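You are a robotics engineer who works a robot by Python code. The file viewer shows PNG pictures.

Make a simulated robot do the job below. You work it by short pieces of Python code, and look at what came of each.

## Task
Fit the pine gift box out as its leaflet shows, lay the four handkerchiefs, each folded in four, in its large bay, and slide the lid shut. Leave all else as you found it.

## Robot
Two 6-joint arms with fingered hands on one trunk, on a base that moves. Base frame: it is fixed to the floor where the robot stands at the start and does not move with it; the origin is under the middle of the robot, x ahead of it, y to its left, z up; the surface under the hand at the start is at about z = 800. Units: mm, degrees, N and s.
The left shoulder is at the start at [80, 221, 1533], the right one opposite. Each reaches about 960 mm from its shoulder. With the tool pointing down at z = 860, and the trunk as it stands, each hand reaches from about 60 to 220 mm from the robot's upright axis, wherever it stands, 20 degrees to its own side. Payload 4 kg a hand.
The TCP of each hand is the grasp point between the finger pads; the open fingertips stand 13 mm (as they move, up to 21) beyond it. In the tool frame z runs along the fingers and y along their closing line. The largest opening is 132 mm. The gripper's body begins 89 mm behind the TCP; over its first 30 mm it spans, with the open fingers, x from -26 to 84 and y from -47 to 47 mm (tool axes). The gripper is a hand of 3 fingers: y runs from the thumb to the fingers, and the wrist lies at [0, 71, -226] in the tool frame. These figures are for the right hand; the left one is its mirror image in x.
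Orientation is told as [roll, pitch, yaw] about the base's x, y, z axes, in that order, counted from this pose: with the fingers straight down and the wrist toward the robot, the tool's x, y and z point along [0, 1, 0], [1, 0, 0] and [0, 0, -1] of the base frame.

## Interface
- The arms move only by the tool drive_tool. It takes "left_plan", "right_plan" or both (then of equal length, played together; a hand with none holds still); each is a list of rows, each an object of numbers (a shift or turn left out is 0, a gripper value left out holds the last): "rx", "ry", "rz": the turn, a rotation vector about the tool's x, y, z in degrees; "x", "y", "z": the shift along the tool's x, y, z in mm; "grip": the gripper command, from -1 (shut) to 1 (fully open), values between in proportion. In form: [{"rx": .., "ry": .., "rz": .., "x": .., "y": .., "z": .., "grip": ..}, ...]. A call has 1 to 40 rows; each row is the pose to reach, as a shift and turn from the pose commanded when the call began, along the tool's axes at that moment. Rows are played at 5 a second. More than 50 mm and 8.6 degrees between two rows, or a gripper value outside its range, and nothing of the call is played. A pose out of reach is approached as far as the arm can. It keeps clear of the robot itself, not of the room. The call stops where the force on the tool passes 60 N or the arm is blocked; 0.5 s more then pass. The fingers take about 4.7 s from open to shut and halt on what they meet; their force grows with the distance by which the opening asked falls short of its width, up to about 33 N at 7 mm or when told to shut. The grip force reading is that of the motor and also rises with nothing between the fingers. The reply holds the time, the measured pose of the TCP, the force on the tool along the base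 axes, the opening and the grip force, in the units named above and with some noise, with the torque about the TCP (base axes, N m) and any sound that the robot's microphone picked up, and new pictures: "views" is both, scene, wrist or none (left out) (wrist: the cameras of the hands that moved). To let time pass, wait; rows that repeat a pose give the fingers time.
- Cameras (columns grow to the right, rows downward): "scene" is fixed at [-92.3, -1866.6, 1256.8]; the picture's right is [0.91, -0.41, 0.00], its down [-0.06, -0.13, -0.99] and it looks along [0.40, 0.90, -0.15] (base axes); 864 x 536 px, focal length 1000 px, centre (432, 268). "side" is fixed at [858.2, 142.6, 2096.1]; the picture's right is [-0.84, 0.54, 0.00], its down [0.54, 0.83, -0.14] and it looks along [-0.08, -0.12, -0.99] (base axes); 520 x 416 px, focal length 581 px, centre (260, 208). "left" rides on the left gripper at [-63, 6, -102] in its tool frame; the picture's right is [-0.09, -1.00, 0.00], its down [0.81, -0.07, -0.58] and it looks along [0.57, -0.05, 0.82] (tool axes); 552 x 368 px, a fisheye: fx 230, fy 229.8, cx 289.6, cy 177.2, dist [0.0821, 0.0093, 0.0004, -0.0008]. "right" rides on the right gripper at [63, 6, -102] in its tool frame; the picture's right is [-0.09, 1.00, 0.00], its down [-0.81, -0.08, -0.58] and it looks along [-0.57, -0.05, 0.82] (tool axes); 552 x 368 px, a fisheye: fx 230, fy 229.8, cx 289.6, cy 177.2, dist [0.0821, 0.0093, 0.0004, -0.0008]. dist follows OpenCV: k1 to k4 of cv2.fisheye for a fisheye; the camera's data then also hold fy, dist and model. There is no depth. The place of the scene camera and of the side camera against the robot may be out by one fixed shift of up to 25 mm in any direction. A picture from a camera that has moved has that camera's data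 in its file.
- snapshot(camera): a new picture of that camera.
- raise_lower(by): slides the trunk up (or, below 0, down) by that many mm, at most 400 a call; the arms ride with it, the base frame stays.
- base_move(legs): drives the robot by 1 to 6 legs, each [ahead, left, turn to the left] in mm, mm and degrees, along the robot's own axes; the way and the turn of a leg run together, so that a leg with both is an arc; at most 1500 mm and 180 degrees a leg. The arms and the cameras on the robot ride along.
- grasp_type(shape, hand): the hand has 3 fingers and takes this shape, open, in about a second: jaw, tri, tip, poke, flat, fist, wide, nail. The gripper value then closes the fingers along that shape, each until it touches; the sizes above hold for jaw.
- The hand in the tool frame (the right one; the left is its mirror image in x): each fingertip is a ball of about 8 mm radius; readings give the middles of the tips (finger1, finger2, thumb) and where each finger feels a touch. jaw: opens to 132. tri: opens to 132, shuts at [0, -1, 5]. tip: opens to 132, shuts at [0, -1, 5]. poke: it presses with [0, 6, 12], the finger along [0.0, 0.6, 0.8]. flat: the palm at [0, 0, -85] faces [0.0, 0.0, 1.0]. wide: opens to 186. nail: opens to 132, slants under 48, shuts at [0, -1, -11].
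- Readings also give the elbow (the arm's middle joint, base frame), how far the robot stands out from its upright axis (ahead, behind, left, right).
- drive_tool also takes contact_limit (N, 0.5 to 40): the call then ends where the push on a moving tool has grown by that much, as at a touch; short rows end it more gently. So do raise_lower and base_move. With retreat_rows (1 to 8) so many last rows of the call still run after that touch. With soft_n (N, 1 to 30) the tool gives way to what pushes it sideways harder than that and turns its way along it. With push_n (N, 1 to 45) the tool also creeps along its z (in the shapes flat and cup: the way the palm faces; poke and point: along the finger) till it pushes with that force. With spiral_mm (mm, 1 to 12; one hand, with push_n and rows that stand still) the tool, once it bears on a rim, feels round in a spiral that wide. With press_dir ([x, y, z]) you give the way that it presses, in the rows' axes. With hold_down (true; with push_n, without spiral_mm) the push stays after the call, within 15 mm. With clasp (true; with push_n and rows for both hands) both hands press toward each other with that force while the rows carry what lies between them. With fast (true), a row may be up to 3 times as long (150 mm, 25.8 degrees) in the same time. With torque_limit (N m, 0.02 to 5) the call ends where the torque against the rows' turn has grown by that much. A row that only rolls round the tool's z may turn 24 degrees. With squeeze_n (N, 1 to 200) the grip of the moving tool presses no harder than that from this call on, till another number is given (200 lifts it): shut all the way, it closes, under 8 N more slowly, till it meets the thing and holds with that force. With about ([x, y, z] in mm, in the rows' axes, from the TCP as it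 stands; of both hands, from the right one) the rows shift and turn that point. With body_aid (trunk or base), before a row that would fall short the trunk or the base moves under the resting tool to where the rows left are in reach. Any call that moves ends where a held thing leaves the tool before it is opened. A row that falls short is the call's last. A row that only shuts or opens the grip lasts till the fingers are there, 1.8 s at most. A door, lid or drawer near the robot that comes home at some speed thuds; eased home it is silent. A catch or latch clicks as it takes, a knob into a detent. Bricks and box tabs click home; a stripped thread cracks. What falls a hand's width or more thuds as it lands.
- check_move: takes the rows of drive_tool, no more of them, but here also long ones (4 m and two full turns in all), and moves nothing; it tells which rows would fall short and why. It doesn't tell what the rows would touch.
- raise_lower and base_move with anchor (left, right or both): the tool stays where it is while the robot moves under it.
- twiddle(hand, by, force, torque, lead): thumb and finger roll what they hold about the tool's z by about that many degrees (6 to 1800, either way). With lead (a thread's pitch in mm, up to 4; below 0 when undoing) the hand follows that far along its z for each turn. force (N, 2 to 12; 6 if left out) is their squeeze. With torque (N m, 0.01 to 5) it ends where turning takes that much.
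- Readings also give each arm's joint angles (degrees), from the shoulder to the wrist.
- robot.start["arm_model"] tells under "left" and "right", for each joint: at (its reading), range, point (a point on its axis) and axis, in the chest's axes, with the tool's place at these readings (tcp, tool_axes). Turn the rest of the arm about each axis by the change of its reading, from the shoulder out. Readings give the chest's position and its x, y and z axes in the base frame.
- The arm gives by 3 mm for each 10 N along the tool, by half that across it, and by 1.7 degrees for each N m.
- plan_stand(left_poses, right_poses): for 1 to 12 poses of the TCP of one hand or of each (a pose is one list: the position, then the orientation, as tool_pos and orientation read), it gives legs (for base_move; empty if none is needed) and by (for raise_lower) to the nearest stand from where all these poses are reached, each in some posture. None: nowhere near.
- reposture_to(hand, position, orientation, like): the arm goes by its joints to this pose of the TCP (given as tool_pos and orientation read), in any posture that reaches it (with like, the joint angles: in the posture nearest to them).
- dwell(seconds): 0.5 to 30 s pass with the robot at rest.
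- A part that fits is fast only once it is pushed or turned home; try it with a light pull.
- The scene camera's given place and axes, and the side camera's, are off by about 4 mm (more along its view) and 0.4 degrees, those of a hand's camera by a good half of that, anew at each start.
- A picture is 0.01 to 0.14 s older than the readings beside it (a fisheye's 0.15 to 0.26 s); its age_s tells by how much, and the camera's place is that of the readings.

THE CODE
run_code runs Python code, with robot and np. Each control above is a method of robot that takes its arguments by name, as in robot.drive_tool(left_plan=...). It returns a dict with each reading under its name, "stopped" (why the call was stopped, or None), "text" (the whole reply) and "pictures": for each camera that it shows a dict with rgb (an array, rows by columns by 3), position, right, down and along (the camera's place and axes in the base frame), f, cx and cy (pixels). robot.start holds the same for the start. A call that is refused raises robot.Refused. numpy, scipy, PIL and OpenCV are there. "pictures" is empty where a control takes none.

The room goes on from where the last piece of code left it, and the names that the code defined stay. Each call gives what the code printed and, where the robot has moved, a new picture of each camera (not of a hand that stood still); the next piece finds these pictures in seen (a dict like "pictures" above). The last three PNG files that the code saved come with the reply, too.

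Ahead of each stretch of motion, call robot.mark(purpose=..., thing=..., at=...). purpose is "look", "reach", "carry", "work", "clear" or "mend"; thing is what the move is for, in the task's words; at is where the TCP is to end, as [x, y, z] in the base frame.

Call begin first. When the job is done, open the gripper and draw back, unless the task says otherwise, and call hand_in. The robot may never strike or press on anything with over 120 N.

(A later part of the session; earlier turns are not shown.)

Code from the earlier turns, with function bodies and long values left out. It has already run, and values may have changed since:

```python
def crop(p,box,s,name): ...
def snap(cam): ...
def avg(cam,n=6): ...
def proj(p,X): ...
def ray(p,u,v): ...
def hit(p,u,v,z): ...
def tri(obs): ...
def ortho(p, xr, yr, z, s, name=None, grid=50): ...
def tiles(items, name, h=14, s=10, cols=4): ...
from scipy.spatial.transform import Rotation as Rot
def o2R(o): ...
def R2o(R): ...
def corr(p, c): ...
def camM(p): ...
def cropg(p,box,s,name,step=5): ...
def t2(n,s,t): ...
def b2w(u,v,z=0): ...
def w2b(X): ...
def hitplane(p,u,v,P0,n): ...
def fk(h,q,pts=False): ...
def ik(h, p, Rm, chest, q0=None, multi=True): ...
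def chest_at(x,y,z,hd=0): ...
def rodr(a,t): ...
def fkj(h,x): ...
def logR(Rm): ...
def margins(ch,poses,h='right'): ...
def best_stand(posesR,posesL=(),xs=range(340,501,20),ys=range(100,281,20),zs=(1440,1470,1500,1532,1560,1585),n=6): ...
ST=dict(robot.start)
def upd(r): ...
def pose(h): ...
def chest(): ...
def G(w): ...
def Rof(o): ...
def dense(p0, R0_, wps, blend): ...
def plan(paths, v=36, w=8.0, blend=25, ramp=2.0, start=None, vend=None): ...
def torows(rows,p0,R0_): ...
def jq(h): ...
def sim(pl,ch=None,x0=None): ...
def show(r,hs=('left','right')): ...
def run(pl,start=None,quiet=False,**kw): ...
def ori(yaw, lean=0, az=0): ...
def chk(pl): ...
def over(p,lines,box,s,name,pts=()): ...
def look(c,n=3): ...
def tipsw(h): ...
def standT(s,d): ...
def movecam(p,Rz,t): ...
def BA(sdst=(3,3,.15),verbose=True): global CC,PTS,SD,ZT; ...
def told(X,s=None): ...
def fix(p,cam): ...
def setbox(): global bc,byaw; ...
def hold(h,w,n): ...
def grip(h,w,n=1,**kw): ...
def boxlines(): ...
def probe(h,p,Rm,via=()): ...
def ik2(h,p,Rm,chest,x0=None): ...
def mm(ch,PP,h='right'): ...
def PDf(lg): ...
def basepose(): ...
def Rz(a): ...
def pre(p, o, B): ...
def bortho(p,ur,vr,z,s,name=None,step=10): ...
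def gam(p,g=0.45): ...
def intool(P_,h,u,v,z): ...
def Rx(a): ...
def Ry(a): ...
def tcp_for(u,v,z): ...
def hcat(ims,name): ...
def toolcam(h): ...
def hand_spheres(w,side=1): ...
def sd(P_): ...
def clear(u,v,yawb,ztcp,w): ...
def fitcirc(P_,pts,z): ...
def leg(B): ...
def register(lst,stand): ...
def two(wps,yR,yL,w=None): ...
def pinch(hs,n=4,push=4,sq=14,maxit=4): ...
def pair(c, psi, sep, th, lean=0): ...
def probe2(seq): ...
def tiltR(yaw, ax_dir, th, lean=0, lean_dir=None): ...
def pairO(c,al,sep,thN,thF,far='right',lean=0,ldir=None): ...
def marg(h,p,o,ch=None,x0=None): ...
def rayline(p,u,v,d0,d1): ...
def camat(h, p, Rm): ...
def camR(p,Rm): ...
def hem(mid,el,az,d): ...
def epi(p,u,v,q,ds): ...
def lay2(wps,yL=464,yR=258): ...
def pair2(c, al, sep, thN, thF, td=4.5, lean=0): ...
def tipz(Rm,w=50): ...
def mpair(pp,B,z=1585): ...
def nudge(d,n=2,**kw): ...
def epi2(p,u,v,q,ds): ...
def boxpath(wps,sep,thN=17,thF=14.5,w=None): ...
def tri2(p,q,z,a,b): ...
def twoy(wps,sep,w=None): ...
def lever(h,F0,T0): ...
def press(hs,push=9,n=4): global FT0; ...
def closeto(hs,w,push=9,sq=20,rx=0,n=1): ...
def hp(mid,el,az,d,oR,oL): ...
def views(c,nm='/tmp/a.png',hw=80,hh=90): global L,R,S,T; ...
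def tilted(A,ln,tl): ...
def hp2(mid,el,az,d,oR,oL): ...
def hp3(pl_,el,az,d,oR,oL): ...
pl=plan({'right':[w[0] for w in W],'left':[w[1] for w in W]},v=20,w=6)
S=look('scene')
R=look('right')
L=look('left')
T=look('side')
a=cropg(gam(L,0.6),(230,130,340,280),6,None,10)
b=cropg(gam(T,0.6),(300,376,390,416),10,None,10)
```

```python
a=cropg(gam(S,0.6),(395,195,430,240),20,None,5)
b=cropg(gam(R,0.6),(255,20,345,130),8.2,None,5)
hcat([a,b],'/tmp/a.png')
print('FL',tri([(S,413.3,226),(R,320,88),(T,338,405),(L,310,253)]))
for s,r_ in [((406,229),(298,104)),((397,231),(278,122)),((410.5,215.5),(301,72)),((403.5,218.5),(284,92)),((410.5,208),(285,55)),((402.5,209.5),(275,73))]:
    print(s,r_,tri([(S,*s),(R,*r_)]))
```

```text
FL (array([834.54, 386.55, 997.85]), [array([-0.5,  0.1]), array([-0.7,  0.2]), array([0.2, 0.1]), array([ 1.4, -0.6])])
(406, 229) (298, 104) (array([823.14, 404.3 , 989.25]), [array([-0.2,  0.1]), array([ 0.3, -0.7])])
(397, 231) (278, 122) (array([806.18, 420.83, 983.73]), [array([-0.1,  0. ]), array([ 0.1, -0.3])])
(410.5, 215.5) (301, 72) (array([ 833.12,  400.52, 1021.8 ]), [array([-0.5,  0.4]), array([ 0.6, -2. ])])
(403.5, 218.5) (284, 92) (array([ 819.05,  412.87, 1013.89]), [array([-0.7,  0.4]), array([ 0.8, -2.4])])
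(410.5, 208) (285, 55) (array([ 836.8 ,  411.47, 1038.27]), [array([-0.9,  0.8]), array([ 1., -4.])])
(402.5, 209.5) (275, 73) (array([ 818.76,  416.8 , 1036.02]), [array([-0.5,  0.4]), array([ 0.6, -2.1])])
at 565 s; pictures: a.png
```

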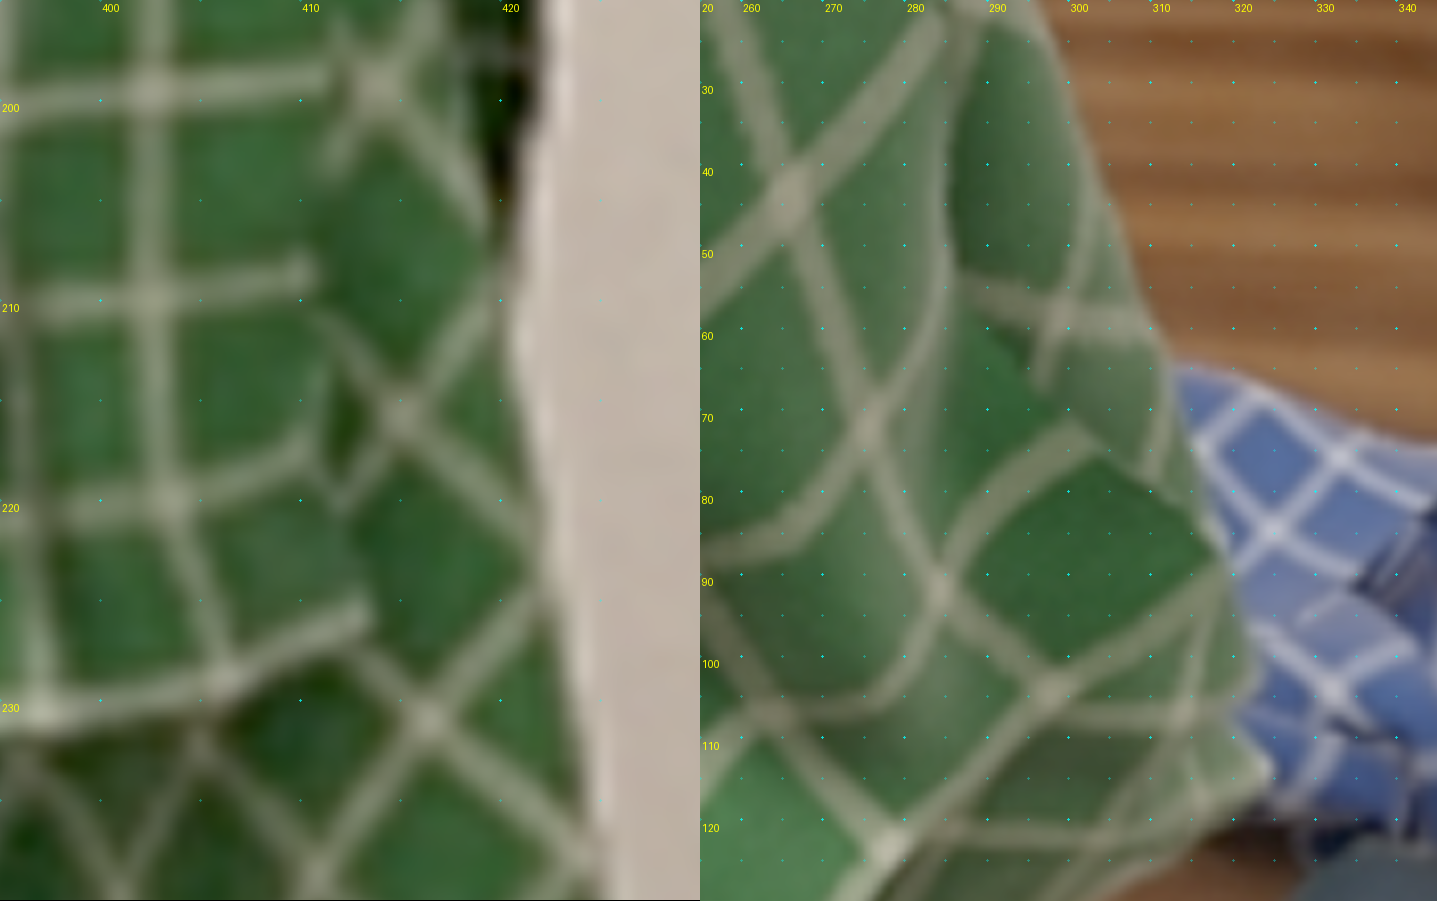

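```python
C=np.array([834.5,386.5,998.]); e1=np.array([-11.4,17.8,-8.6]); e1/=np.linalg.norm(e1); e2=np.array([-1.4,14,24.]); e2/=np.linalg.norm(e2); n_=np.cross(e1,e2); n_/=np.linalg.norm(n_)
for s,r_ in [((415.3,215.5),(297,58)),((416.5,231),(313,105)),((414,199),(288,18)),((421.5,223),(311,78)),((421.5,223),(310,60)),((410.5,238),(303,121)),((416.5,231),(309,80))]:
    q,e=tri([(S,*s),(R,*r_)]); print(s,r_,q,np.round(e[1],1),'n',round((q-C)@n_),'e1',round((q-C)@e1),'e2',round((q-C)@e2))
P=C+13*e1+13*e2
def frame(yv,zv):
    yv=np.array(yv,float); yv/=np.linalg.norm(yv); zv=np.array(zv,float); zv-=yv*(zv@yv); zv/=np.linalg.norm(zv); return np.c_[np.cross(yv,zv),yv,zv]
for mm in (0,15,30,45):
    zv=e1*np.cos(np.radians(mm))-e2*np.sin(np.radians(mm))
    o=frame(-n_,zv); p=P-o[:,2]*4.5
    print(mm,np.round(o[:,2],2),marg('right',p,o),marg('right',p-o[:,2]*40,o),[np.round(p+o@np.array(q)).tolist() for q in ([0,-22,4],[0,-42,-12],[0,-62,-45])])
```

```text
(415.3, 215.5) (297, 58) [ 848.56  405.64 1020.93] [ 0.4 -1.4] n 16 e1 -1 e2 29
(416.5, 231) (313, 105) [837.71 389.6  980.83] [ 3.1 -8.5] n 8 e1 7 e2 -13
(414, 199) (288, 18) [ 846.94  408.63 1061.54] [ 0.3 -1.6] n 7 e1 -13 e2 65
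(421.5, 223) (311, 78) [854.07 393.09 999.25] [ 2.6 -8. ] n 20 e1 -5 e2 3
(421.5, 223) (310, 60) [ 862.36  396.94 1003.31] [-0.   0.1] n 28 e1 -8 e2 8
(410.5, 238) (303, 121) [826.88 399.22 964.47] [ 2.5 -6.4] n 6 e1 26 e2 -22
(416.5, 231) (309, 80) [850.99 398.01 985.16] [-0.7  2.1] n 22 e1 6 e2 -6
0 [-0.5   0.78 -0.38] 18 12 [[847.0, 413.0, 1000.0], [872.0, 409.0, 1002.0], [906.0, 393.0, 1010.0]]
15 [-0.48  0.64 -0.6 ] 10 10 [[847.0, 413.0, 1000.0], [872.0, 412.0, 1005.0], [905.0, 400.0, 1021.0]]
30 [-0.42  0.44 -0.79] 7 6 [[847.0, 413.0, 1000.0], [871.0, 415.0, 1008.0], [902.0, 409.0, 1030.0]]
45 [-0.33  0.21 -0.92] 5 4 [[847.0, 413.0, 1000.0], [869.0, 419.0, 1011.0], [898.0, 421.0, 1037.0]]
at 565 s; pictures: none, as the robot has not moved
```

```python
P=C+12*e1+15*e2
def rpose(mm,rot,off=4):
    zv=e1*np.cos(np.radians(mm))-e2*np.sin(np.radians(mm))
    o=frame(-n_,zv); o=o@Rot.from_rotvec([np.radians(rot),0,0]).as_matrix()
    return P-o[:,2]*4.5-n_*off,o
for mm in (-10,0,10):
  for rot in (0,10,18):
    p,o=rpose(mm,rot)
    print(mm,rot,np.round(o[:,2],2),marg('right',p,o),marg('right',p-o[:,2]*40,o),[np.round([(p+o@np.array(q)-C)@v for v in (e1,e2,n_)]).tolist() for q in ([0,-17,4],[0,-37,-12],[0,17,5])])
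```

```text
-10 0 [-0.49  0.84 -0.22] -99 -99 [[13.0, 16.0, 13.0], [-3.0, 12.0, 33.0], [14.0, 16.0, -21.0]]
-10 10 [-0.34  0.91 -0.25] 15 17 [[10.0, 15.0, 13.0], [-9.0, 10.0, 30.0], [17.0, 17.0, -21.0]]
-10 18 [-0.2   0.94 -0.27] 11 11 [[8.0, 15.0, 12.0], [-13.0, 9.0, 26.0], [19.0, 18.0, -20.0]]
0 0 [-0.5   0.78 -0.38] 17 20 [[13.0, 16.0, 13.0], [-3.0, 15.0, 33.0], [14.0, 16.0, -21.0]]
0 10 [-0.34  0.85 -0.41] 11 11 [[10.0, 16.0, 13.0], [-9.0, 14.0, 30.0], [17.0, 16.0, -21.0]]
0 18 [-0.21  0.88 -0.42] 9 9 [[8.0, 16.0, 12.0], [-14.0, 14.0, 26.0], [19.0, 17.0, -20.0]]
10 0 [-0.49  0.69 -0.53] 11 11 [[13.0, 16.0, 13.0], [-3.0, 17.0, 33.0], [14.0, 16.0, -21.0]]
10 10 [-0.33  0.76 -0.56] 9 8 [[10.0, 16.0, 13.0], [-9.0, 18.0, 30.0], [17.0, 16.0, -21.0]]
10 18 [-0.2   0.8  -0.57] 9 7 [[8.0, 17.0, 12.0], [-13.0, 18.0, 26.0], [19.0, 16.0, -20.0]]
at 565 s; pictures: none, as the robot has not moved
```

```python
p,o=rpose(5,15,off=5)
pl=plan({'right':[((765,350,1043),ori(-105,52,35),18),((812,335,1038),ori(-143,57,78),18),(p-o[:,2]*42,o,18),(p,o,18)]},v=[26,24,18,11],w=8)
if chk(pl):
    r=run(pl); r=upd(robot.dwell(seconds=0.5))
    S=look('scene'); R=look('right'); T=look('side'); L=look('left')
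    a=cropg(gam(S,0.6),(385,180,450,250),13,None,5)
    b=cropg(gam(R,0.6),(210,70,380,240),5.4,None,10)
    hcat([a,b],'/tmp/a.png')
    a=cropg(gam(L,0.6),(230,190,360,300),7,None,10)
    b=cropg(gam(T,0.6),(300,366,380,416),11,None,5)
    hcat([a,b],'/tmp/b.png')
```

```text
right 25 rows; margins [7, 7, 7, 7, 7, 8, 10, 12, 14, 16, 18, 21, 23, 25, 27, 29, 32, 24, 17, 10, 8, 9, 9, 9, 9] end [ 10.  15.  64.  66. -69. 161.] max dj 9
every row is in reach
t 570.5 stopped: None
  right [824.6, 397.9, 1009.8] [-60.3, -5.1, -165.4] F [5.0, -0.9, -2.8] T [0.44, 0.4, 0.73] w 18.9 gf 0.2
   | right joints allow a turn about the tool's z of: [0.0, -60.0]
at 572 s; pictures: scene, right, side, a.png, b.png
```

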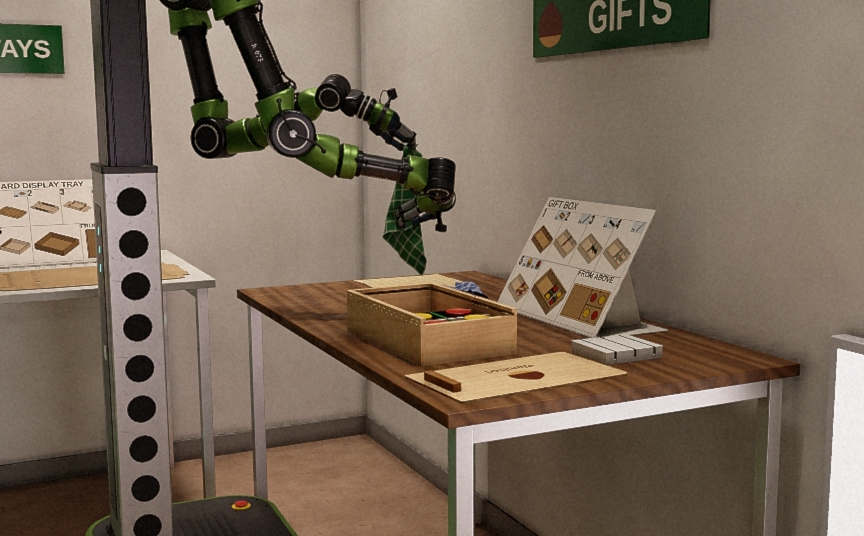

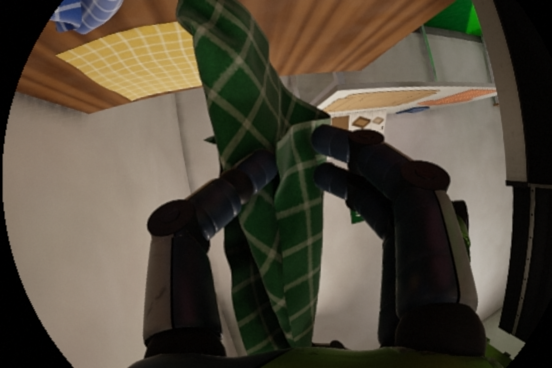

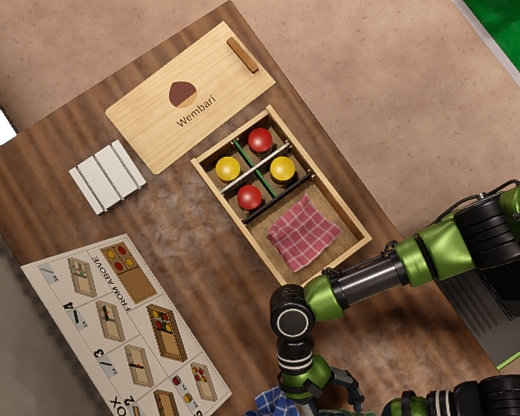

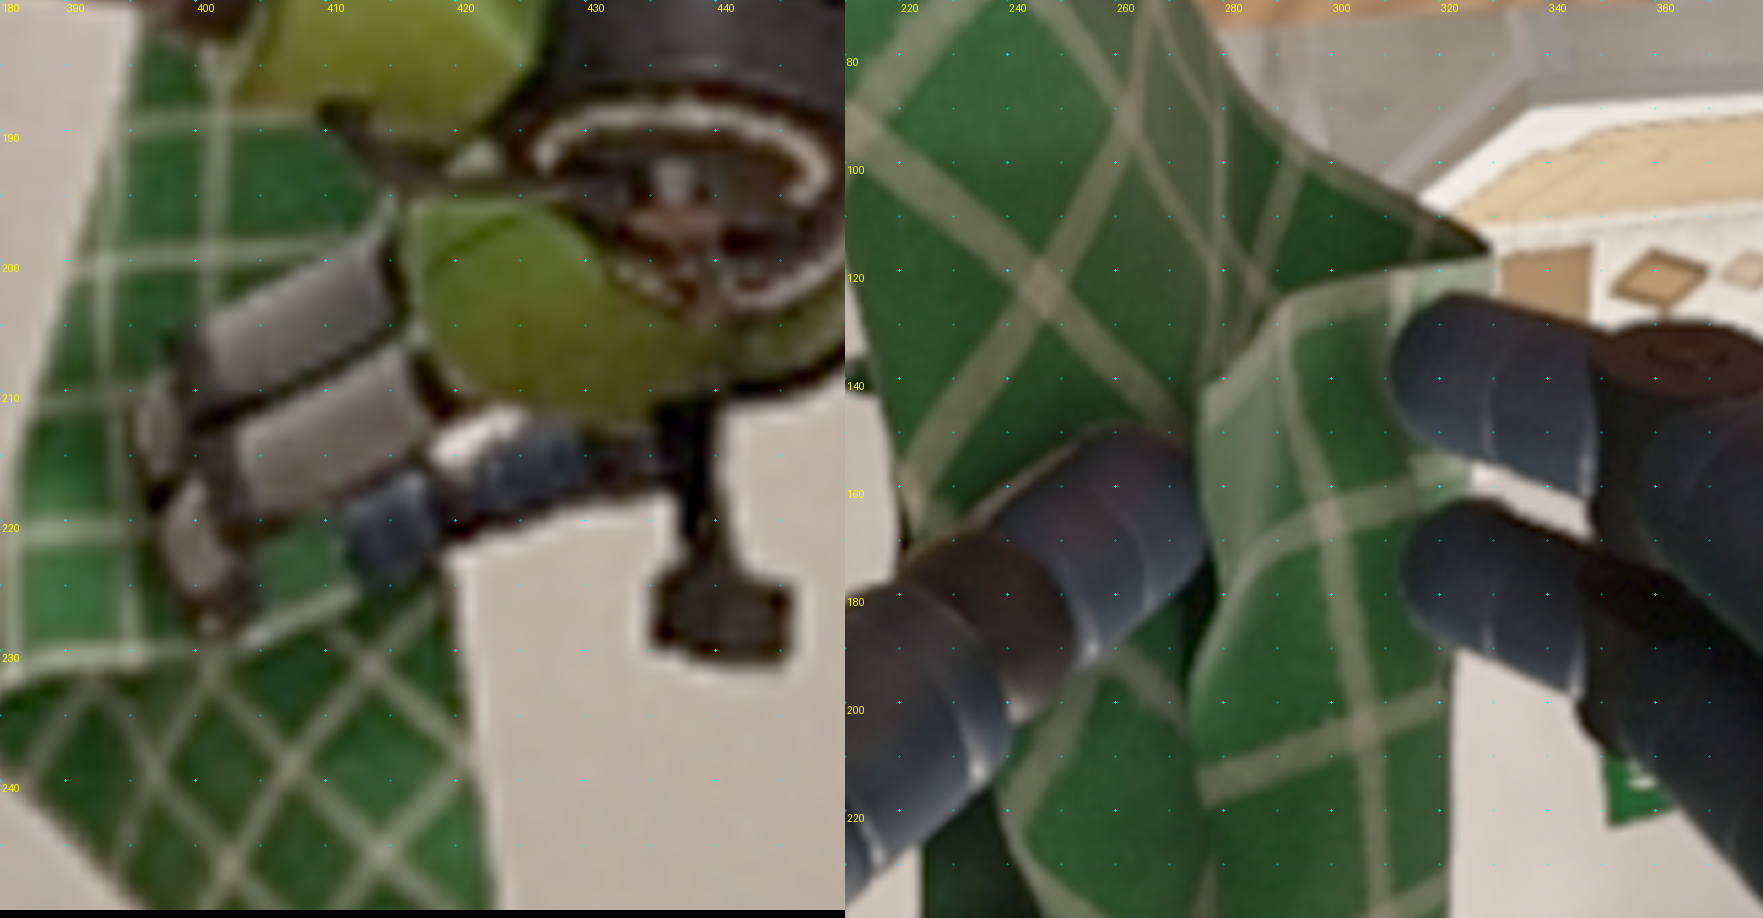

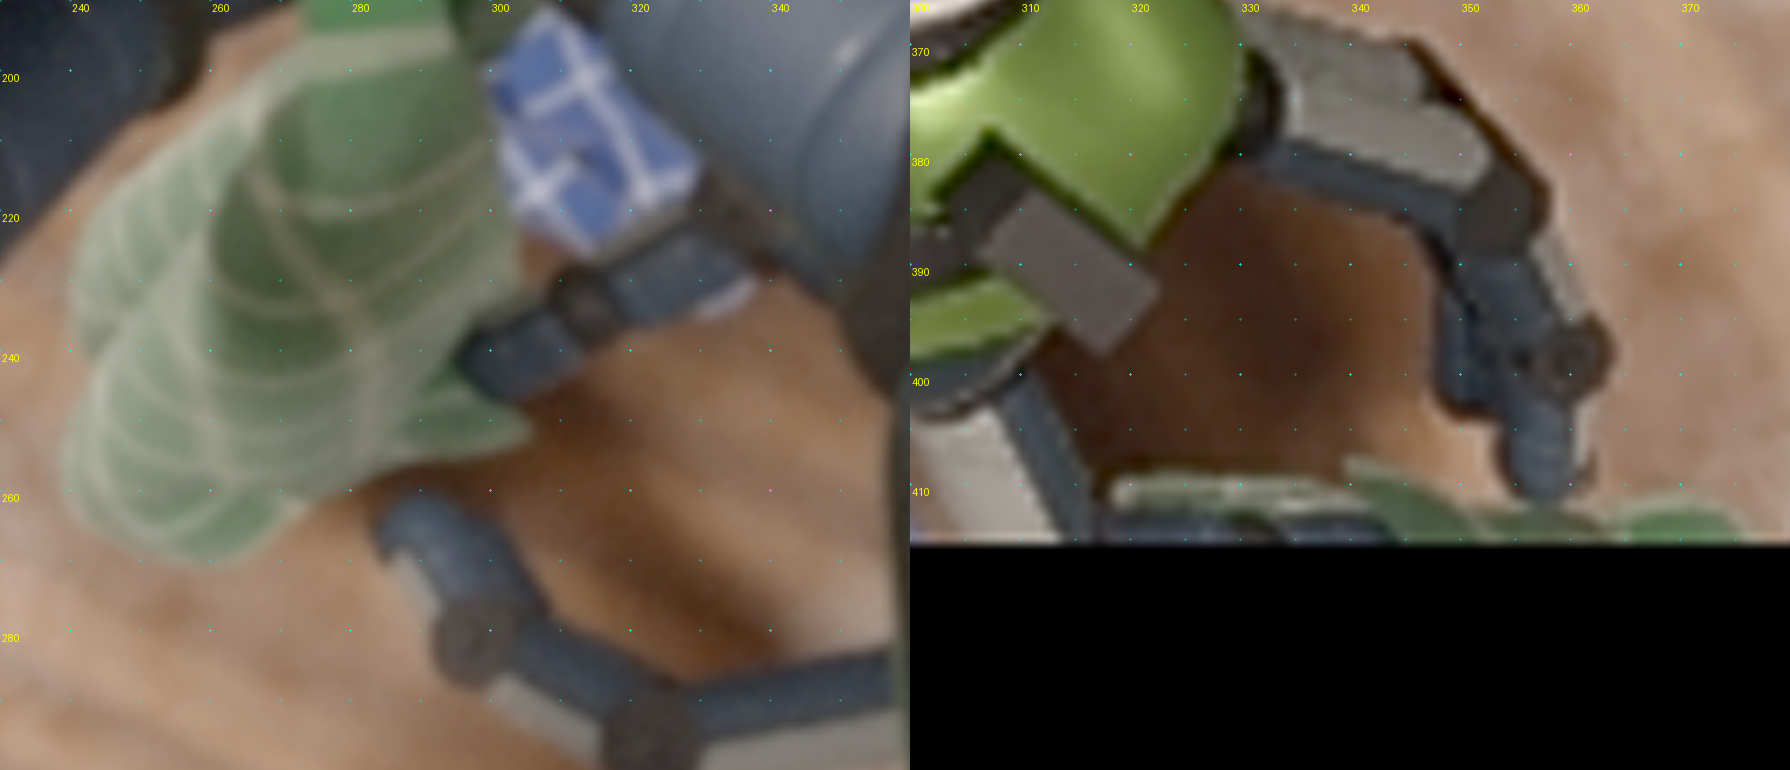

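```python
p0,R0=pose('right')
q,e=tri([(S,412.5,225.7),(R,275,141),(T,339.5,407.7),(L,306,251)]); print(q,e,np.round(R0.T@(q-p0),1))
q,e=tri([(S,404.5,229),(R,291,125)]); print(q,e,np.round(R0.T@(q-p0),1))
r=upd(robot.drive_tool(right_plan=[{'z':3,'grip':G(12)},{'z':5.5,'grip':-1},{'z':5.5,'grip':-1}],squeeze_n=18)); show(r,['right']); print(ST['right_fingertips'],ST['left_fingertips'])
S=look('scene'); R=look('right'); L=look('left')
a=cropg(gam(L,0.6),(230,190,360,300),7,None,10)
b=cropg(gam(R,0.6),(210,70,380,240),5.4,None,10)
hcat([a,b],'/tmp/a.png')
```

```text
[834.34 392.26 997.32] [array([-0.7,  0.4]), array([-2.1,  1.7]), array([0.5, 0. ]), array([ 1.3, -0.4])] [13.8 -9.  -1. ]
[820.58 406.13 988.85] [array([0. , 0.3]), array([0.2, 1.2])] [13.5  0.  18.3]
t 572.7 stopped: None
  right [823.1, 402.4, 1006.9] [-60.3, -5.1, -165.4] F [5.2, -1.2, -3.5] T [0.58, 0.43, 0.78] w 0.0 gf 0.0
   | right joints allow a turn about the tool's z of: [0.0, -60.0]
[[11.7, 6.0, 5.3], [-12.5, 5.7, 5.4], [0.5, -6.9, 4.0]] [[-12.5, 3.6, 4.5], [12.3, 5.0, 5.5], [0.1, -2.9, 4.0]]
at 574 s; pictures: scene, right, side, a.png
```

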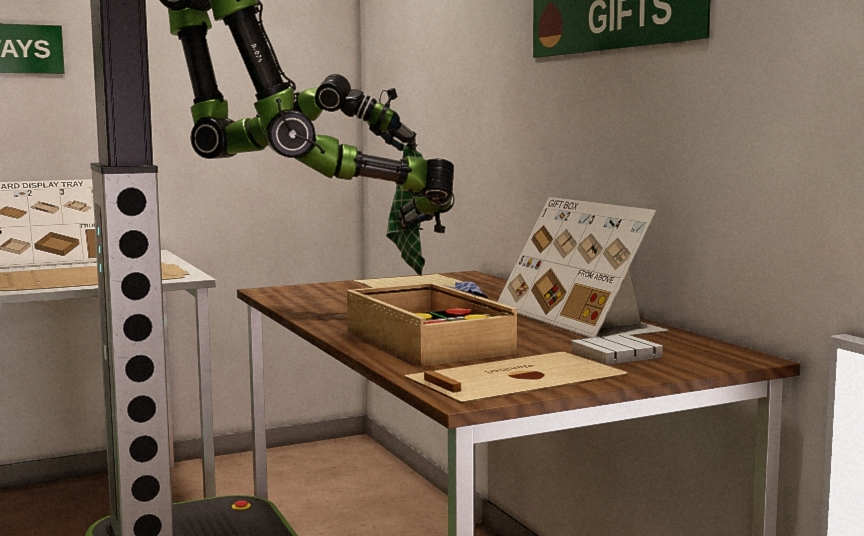

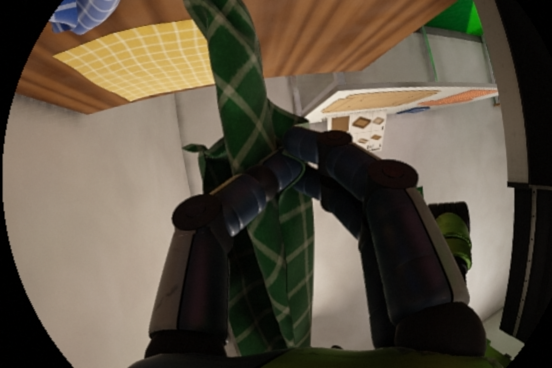

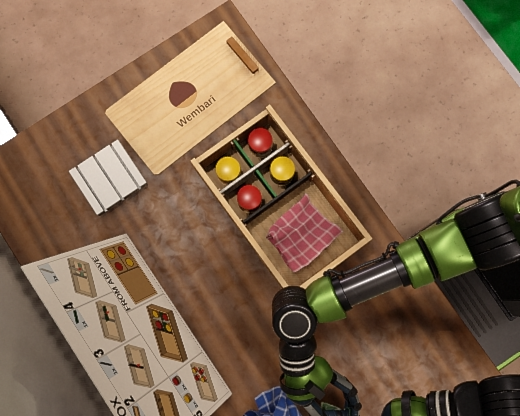

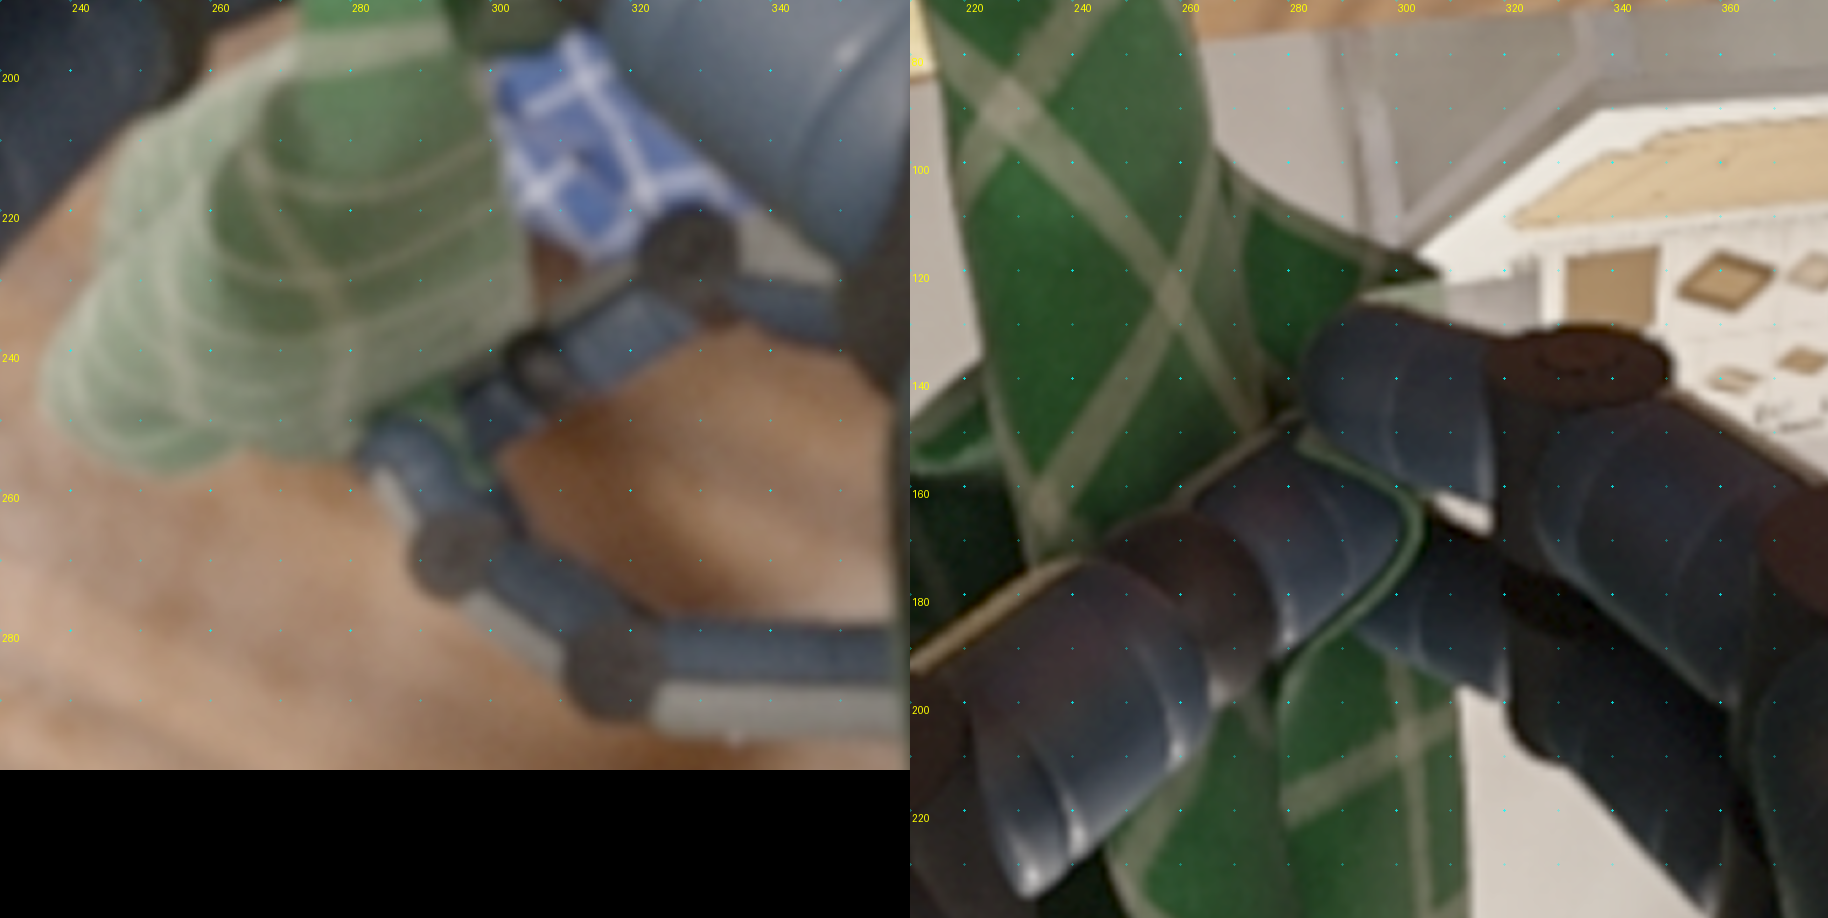

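```python
r=upd(robot.drive_tool(right_plan=[{'grip':-1}],squeeze_n=18)); show(r,['right']); print(ST['right_fingertips'])
print(np.linalg.norm(pose('left')[0]-pose('right')[0]))
for p in ([700,490,1090],[640,490,1030],[785,490,918],[700,490,825]):
    print(p)
    for yw in (120,135,150,165):
        print('  ',yw,[(ln,marg('left',p,ori(yw,ln,yw-90))) for ln in (0,15,30,45)])
for p in ([700,275,1090],[640,275,1030],[785,275,918],[700,275,825]):
    print(p)
    for yw in (-140,-152,-165):
        print('  ',yw,[(ln,marg('right',p,ori(yw,ln,yw+270))) for ln in (0,15,30,45)])
```

```text
t 574.3 stopped: None
  right [823.2, 402.3, 1006.9] [-60.3, -5.1, -165.4] F [5.1, -1.2, -3.4] T [0.54, 0.43, 0.75] w 0.0 gf 18.0
   | left_mean force: [1.02, -3.25, 2.52]
   | right_mean force: [5.05, -1.24, -3.41]
   | right joints allow a turn about the tool's z of: [0.0, -60.0]
[[12.1, 1.6, 5.5], [-11.6, 3.8, 5.9], [0.0, -4.3, 4.2]]
194.01649414418355
[700, 490, 1090]
   120 [(0, 18), (15, 17), (30, 12), (45, 3)]
   135 [(0, 2), (15, -1), (30, -6), (45, -11)]
   150 [(0, -15), (15, -17), (30, -19), (45, -21)]
   165 [(0, -32), (15, -32), (30, -31), (45, -29)]
[640, 490, 1030]
   120 [(0, 17), (15, 9), (30, -3), (45, -15)]
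   135 [(0, -3), (15, -12), (30, -20), (45, -25)]
   150 [(0, -23), (15, -29), (30, -32), (45, -34)]
   165 [(0, -42), (15, -43), (30, -42), (45, -41)]
[785, 490, 918]
   120 [(0, 37), (15, 31), (30, 16), (45, -13)]
   135 [(0, 17), (15, 4), (30, -14), (45, -32)]
   150 [(0, -8), (15, -21), (30, -34), (45, -45)]
   165 [(0, -32), (15, -42), (30, -49), (45, -57)]
[700, 490, 825]
   120 [(0, 32), (15, 23), (30, -20), (45, -56)]
   135 [(0, 14), (15, -17), (30, -45), (45, -63)]
   150 [(0, -20), (15, -44), (30, -59), (45, -74)]
   165 [(0, -51), (15, -63), (30, -71), (45, -99)]
[700, 275, 1090]
   -140 [(0, 15), (15, 17), (30, 10), (45, 5)]
   -152 [(0, 14), (15, 16), (30, 17), (45, 12)]
   -165 [(0, 8), (15, 10), (30, 10), (45, 9)]
[640, 275, 1030]
   -140 [(0, 3), (15, 7), (30, 13), (45, 6)]
   -152 [(0, 2), (15, 4), (30, 10), (45, 13)]
   -165 [(0, 2), (15, 1), (30, 6), (45, 11)]
[785, 275, 918]
   -140 [(0, 27), (15, 32), (30, 34), (45, 26)]
   -152 [(0, 26), (15, 29), (30, 35), (45, 35)]
   -165 [(0, 15), (15, 24), (30, 29), (45, 34)]
[700, 275, 825]
   -140 [(0, 18), (15, 24), (30, 33), (45, -99)]
   -152 [(0, 18), (15, 21), (30, 28), (45, 21)]
   -165 [(0, 18), (15, 18), (30, 23), (45, 34)]
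at 575 s; pictures: scene, side
```

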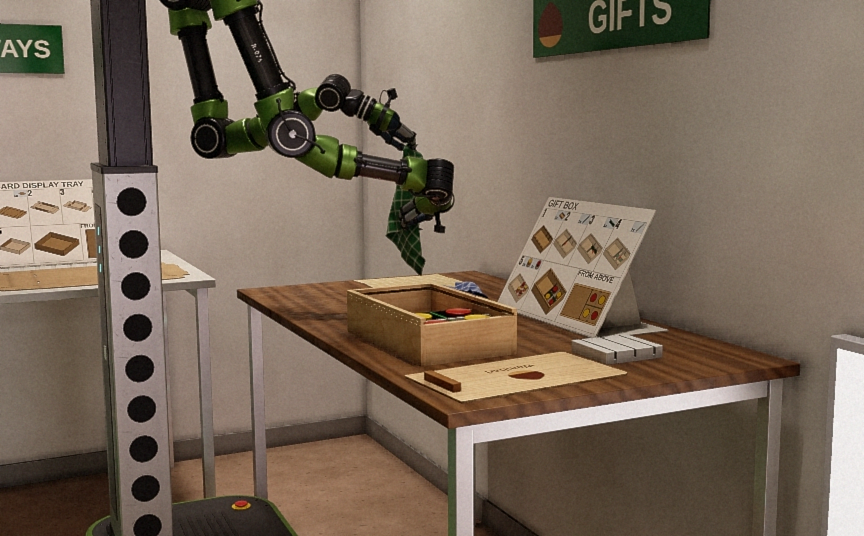

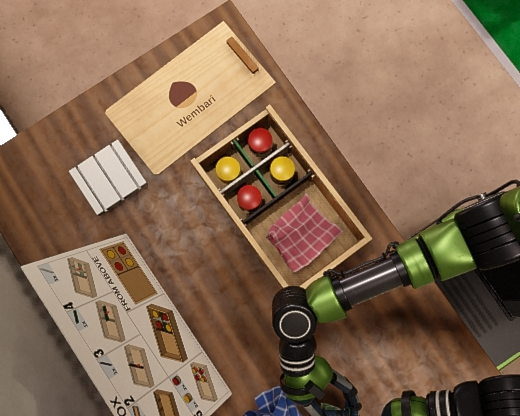

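```python
S=look('scene'); R=look('right',5); L=look('left')
a=cropg(gam(L,0.6),(230,190,360,300),7,None,10)
b=cropg(gam(R,0.5),(235,105,355,225),7.6,None,10)
hcat([a,b],'/tmp/a.png'); print(ST.get('right_touch'),ST.get('left_touch'))
```

```text
[[13.6, 4.1, 12.4], None, None] [None, None, [1.0, -34.3, 13.7]]
at 575 s; pictures: a.png
```

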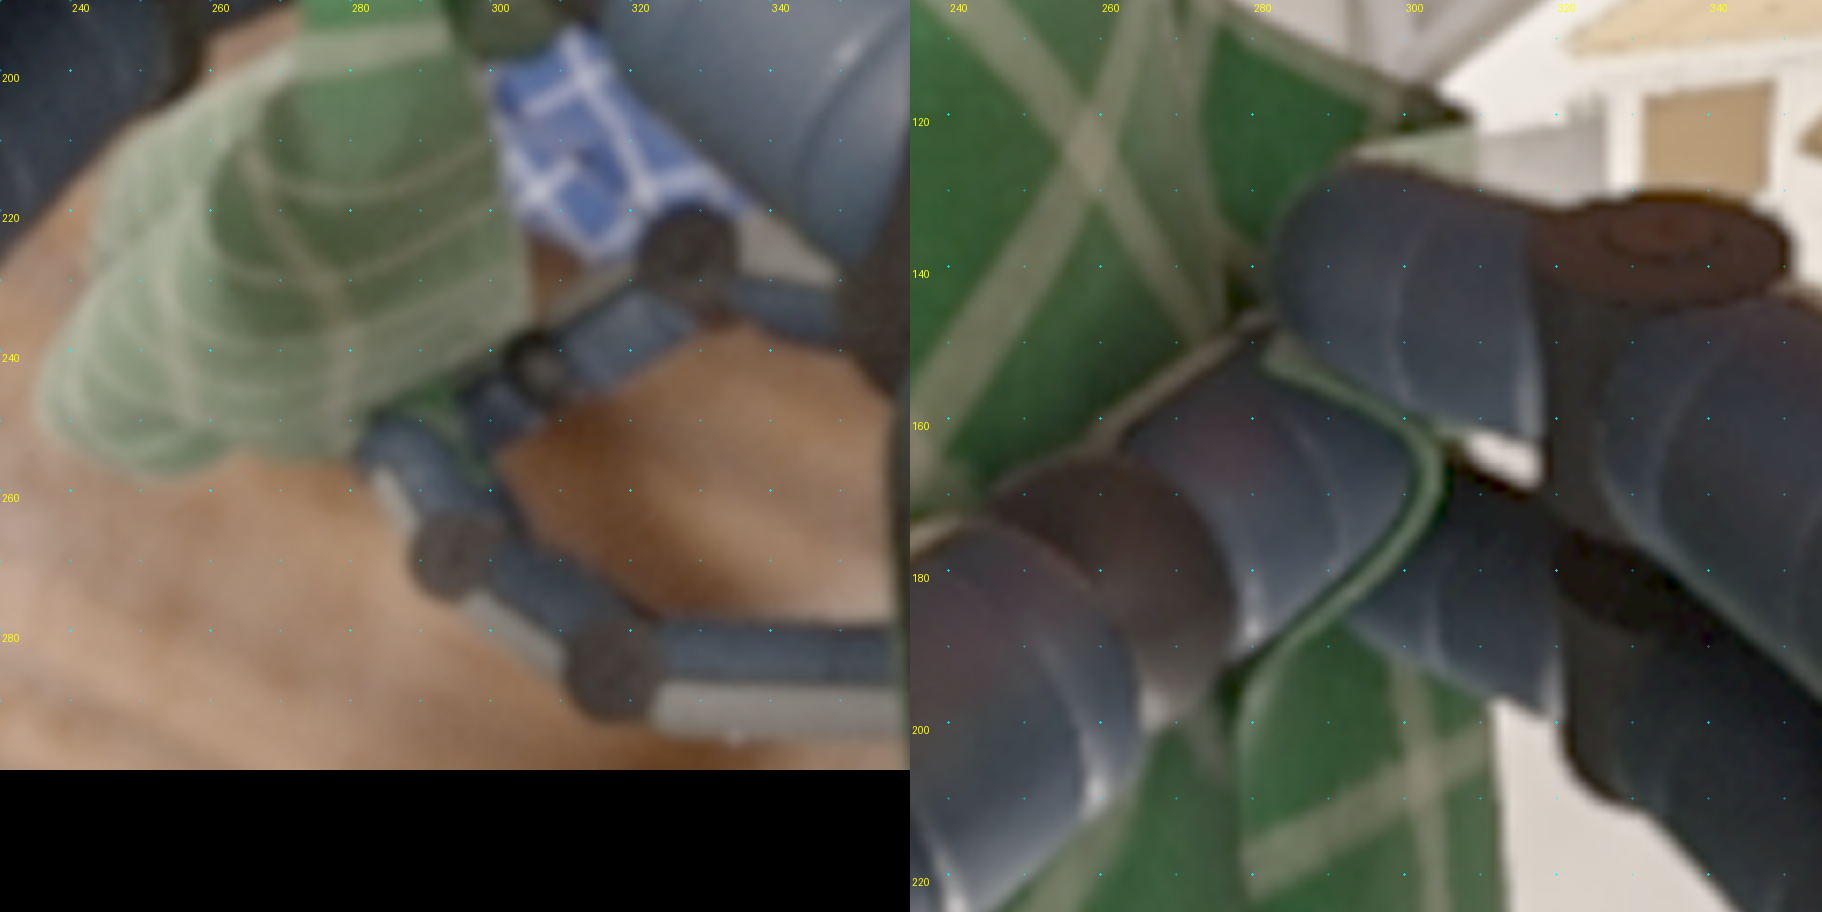

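```python
def hp4(mid,el,az,d,oR,oL):
    u=np.array([np.cos(np.radians(el))*np.cos(np.radians(az)),np.cos(np.radians(el))*np.sin(np.radians(az)),np.sin(np.radians(el))]); mid=np.array(mid,float)
    return (mid-u*d/2,oR,None),(mid+u*d/2,oL,None)
W=[hp4((805,408,1105),52,72,198,ori(-163,45,105),ori(114,48,24)),
   hp4((760,394,1102),26,82,206,ori(-159,28,108),ori(118,36,28)),
   hp4((705,382,1095),0,88,214,ori(-155,12,112),ori(121,24,31))]
pl=plan({'right':[w[0] for w in W],'left':[w[1] for w in W]},v=20,w=6)
print(len(pl['left']),[int(np.linalg.norm(a[0]-b[0])) for a,b in zip(pl['left'],pl['right'])])
print(W[-1][0][0],W[-1][1][0])
if chk(pl):
    r=run(pl); r=upd(robot.dwell(seconds=1.5)); print(ST['left_fingertips'],ST['right_fingertips'])
    views([705,382,980],hh=90)
```

```text
13 [193, 191, 192, 193, 195, 196, 199, 202, 203, 204, 208, 212, 214]
[ 701.27  275.07 1095.  ] [ 708.73  488.93 1095.  ]
right 13 rows; margins [9, 9, 10, 11, 12, 12, 13, 14, 15, 16, 17, 16, 15] end [ 14. -10. 124.  32. -86. 151.] max dj 7
left 13 rows; margins [33, 32, 32, 31, 30, 28, 26, 23, 21, 19, 17, 15, 14] end [-43.  -8. 120.  -8. -67. 156.] max dj 2
every row is in reach
t 577.8 stopped: None
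  right [701.1, 276.4, 1095.1] [-12.2, 0.6, -155.3] F [0.8, 3.7, -0.6] T [0.01, 0.1, 0.02] w 0.0 gf 17.9
  left [709.7, 488.5, 1094.2] [-24.3, 0.1, 121.1] F [0.4, -4.1, 1.4] T [0.14, 0.14, 0.06] w 0.0 gf 17.7
   | left joints allow a turn about the tool's z of: [80.0, -10.0]
   | right joints allow a turn about the tool's z of: [20.0, -50.0]
[[-12.5, 3.6, 4.5], [11.6, 5.9, 6.3], [0.1, -2.9, 4.0]] [[12.4, 2.2, 5.1], [-12.0, 4.4, 6.2], [0.0, -4.5, 4.3]]
at 580 s; pictures: scene, right, left, side, a.png, b.png
```

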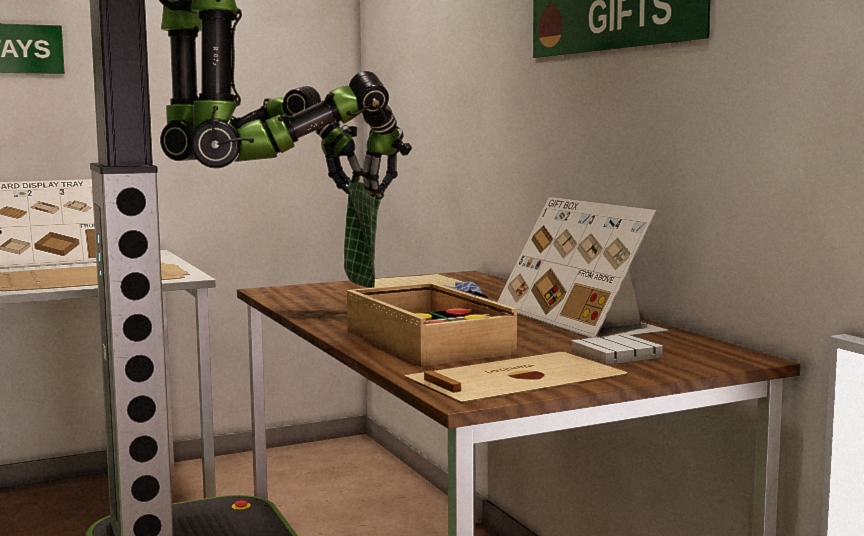

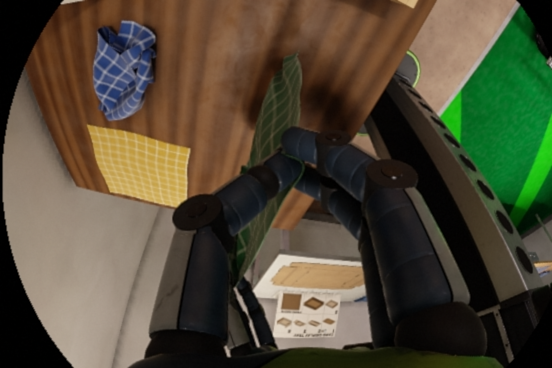

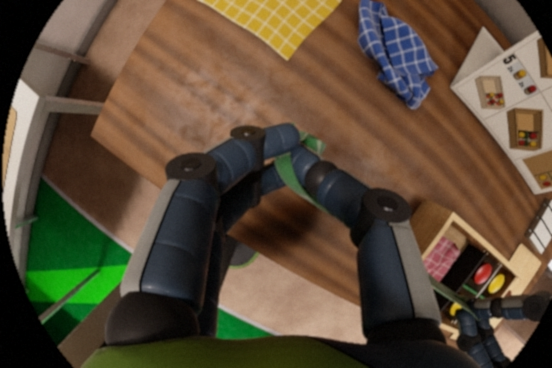

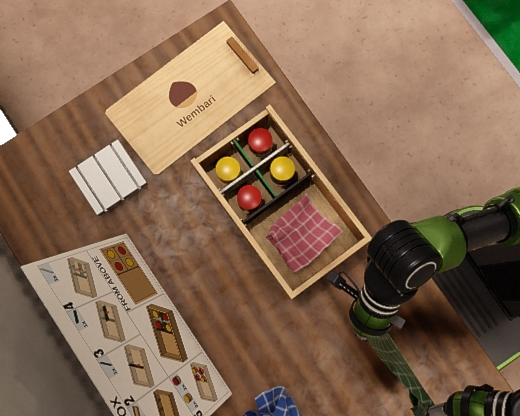

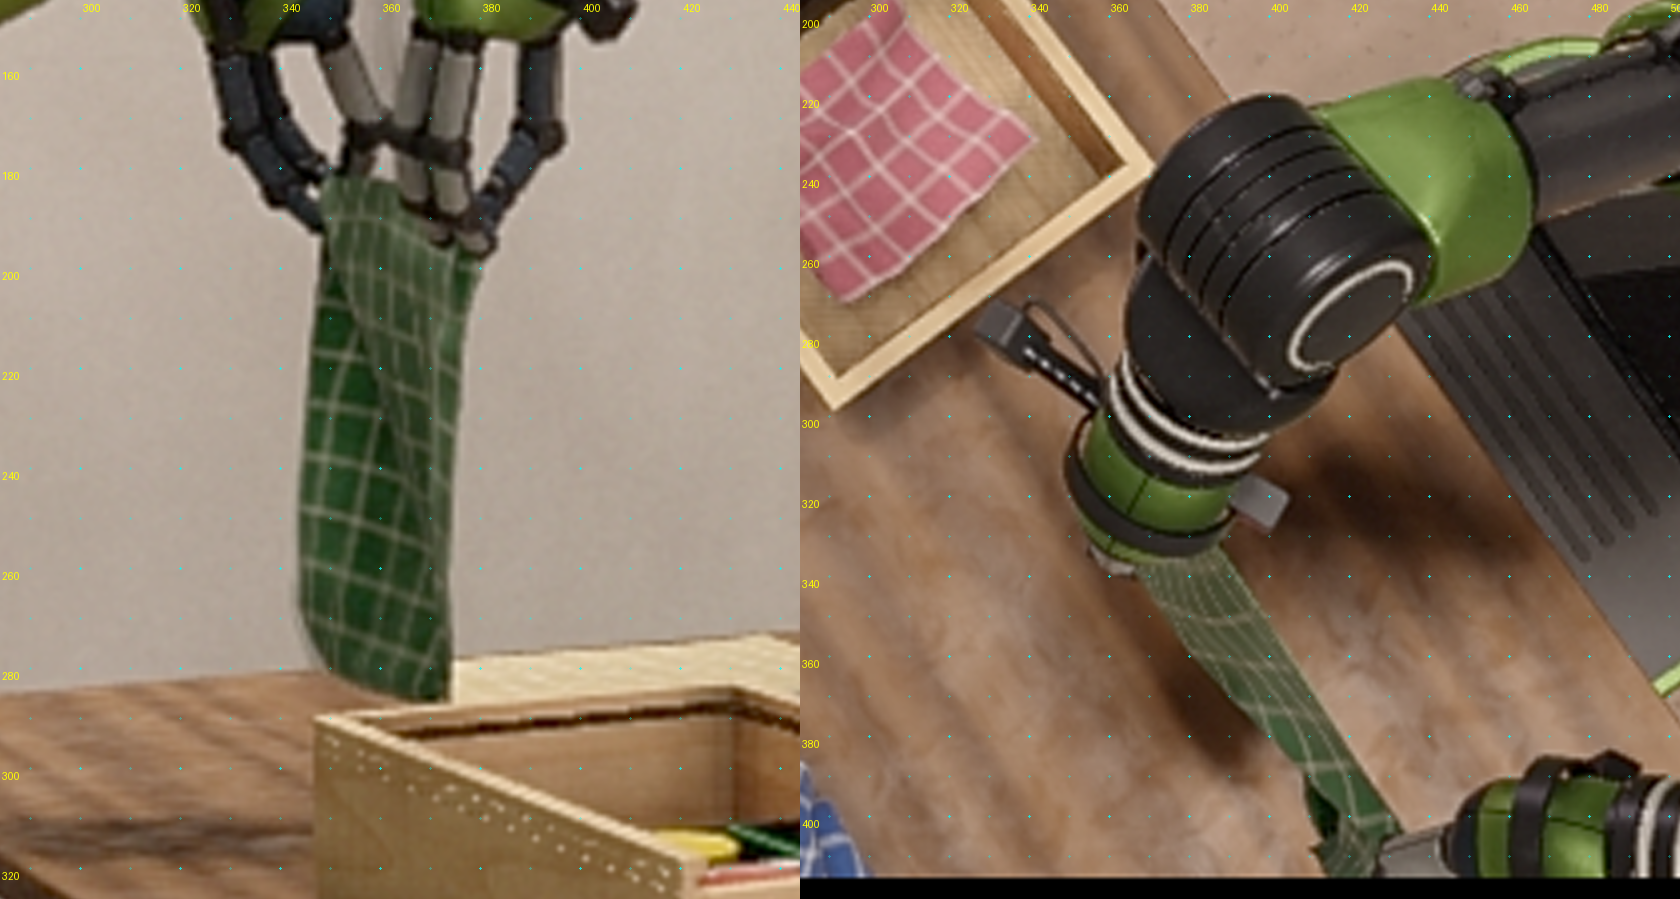

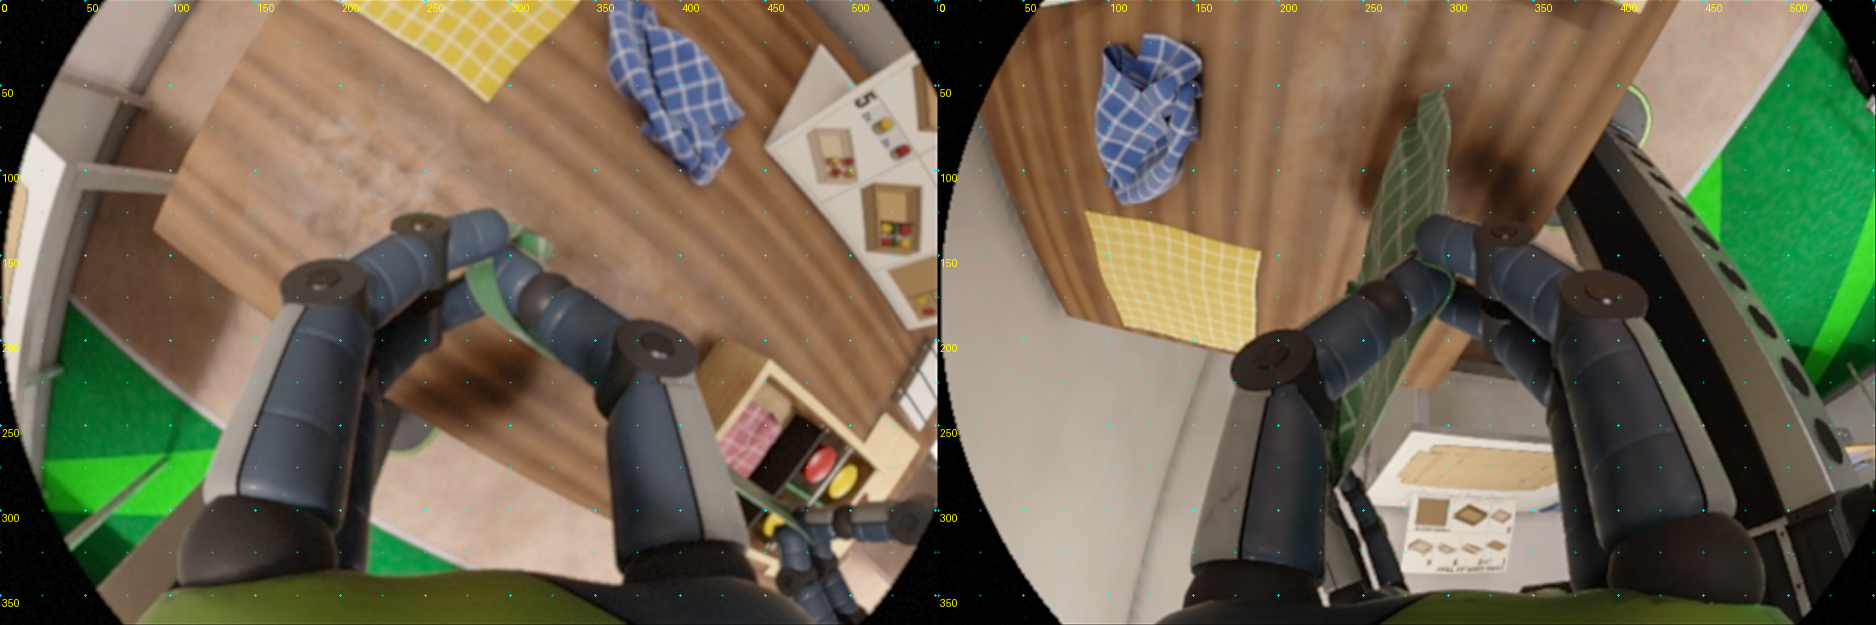

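```python
S=look('scene',8); R=look('right',5); T=look('side',5); L=look('left',4)
a=cropg(gam(S,0.5),(330,175,390,295),8.3,None,10)
b=cropg(gam(R,0.5),(215,45,325,295),4,None,10)
c=cropg(gam(T,0.55),(355,320,445,416),9,None,10)
hcat([a,b,c],'/tmp/a.png')
cropg(gam(L,0.55),(240,110,400,270),6,'/tmp/b.png',10)
```

```text
at 580 s; pictures: a.png, b.png
```

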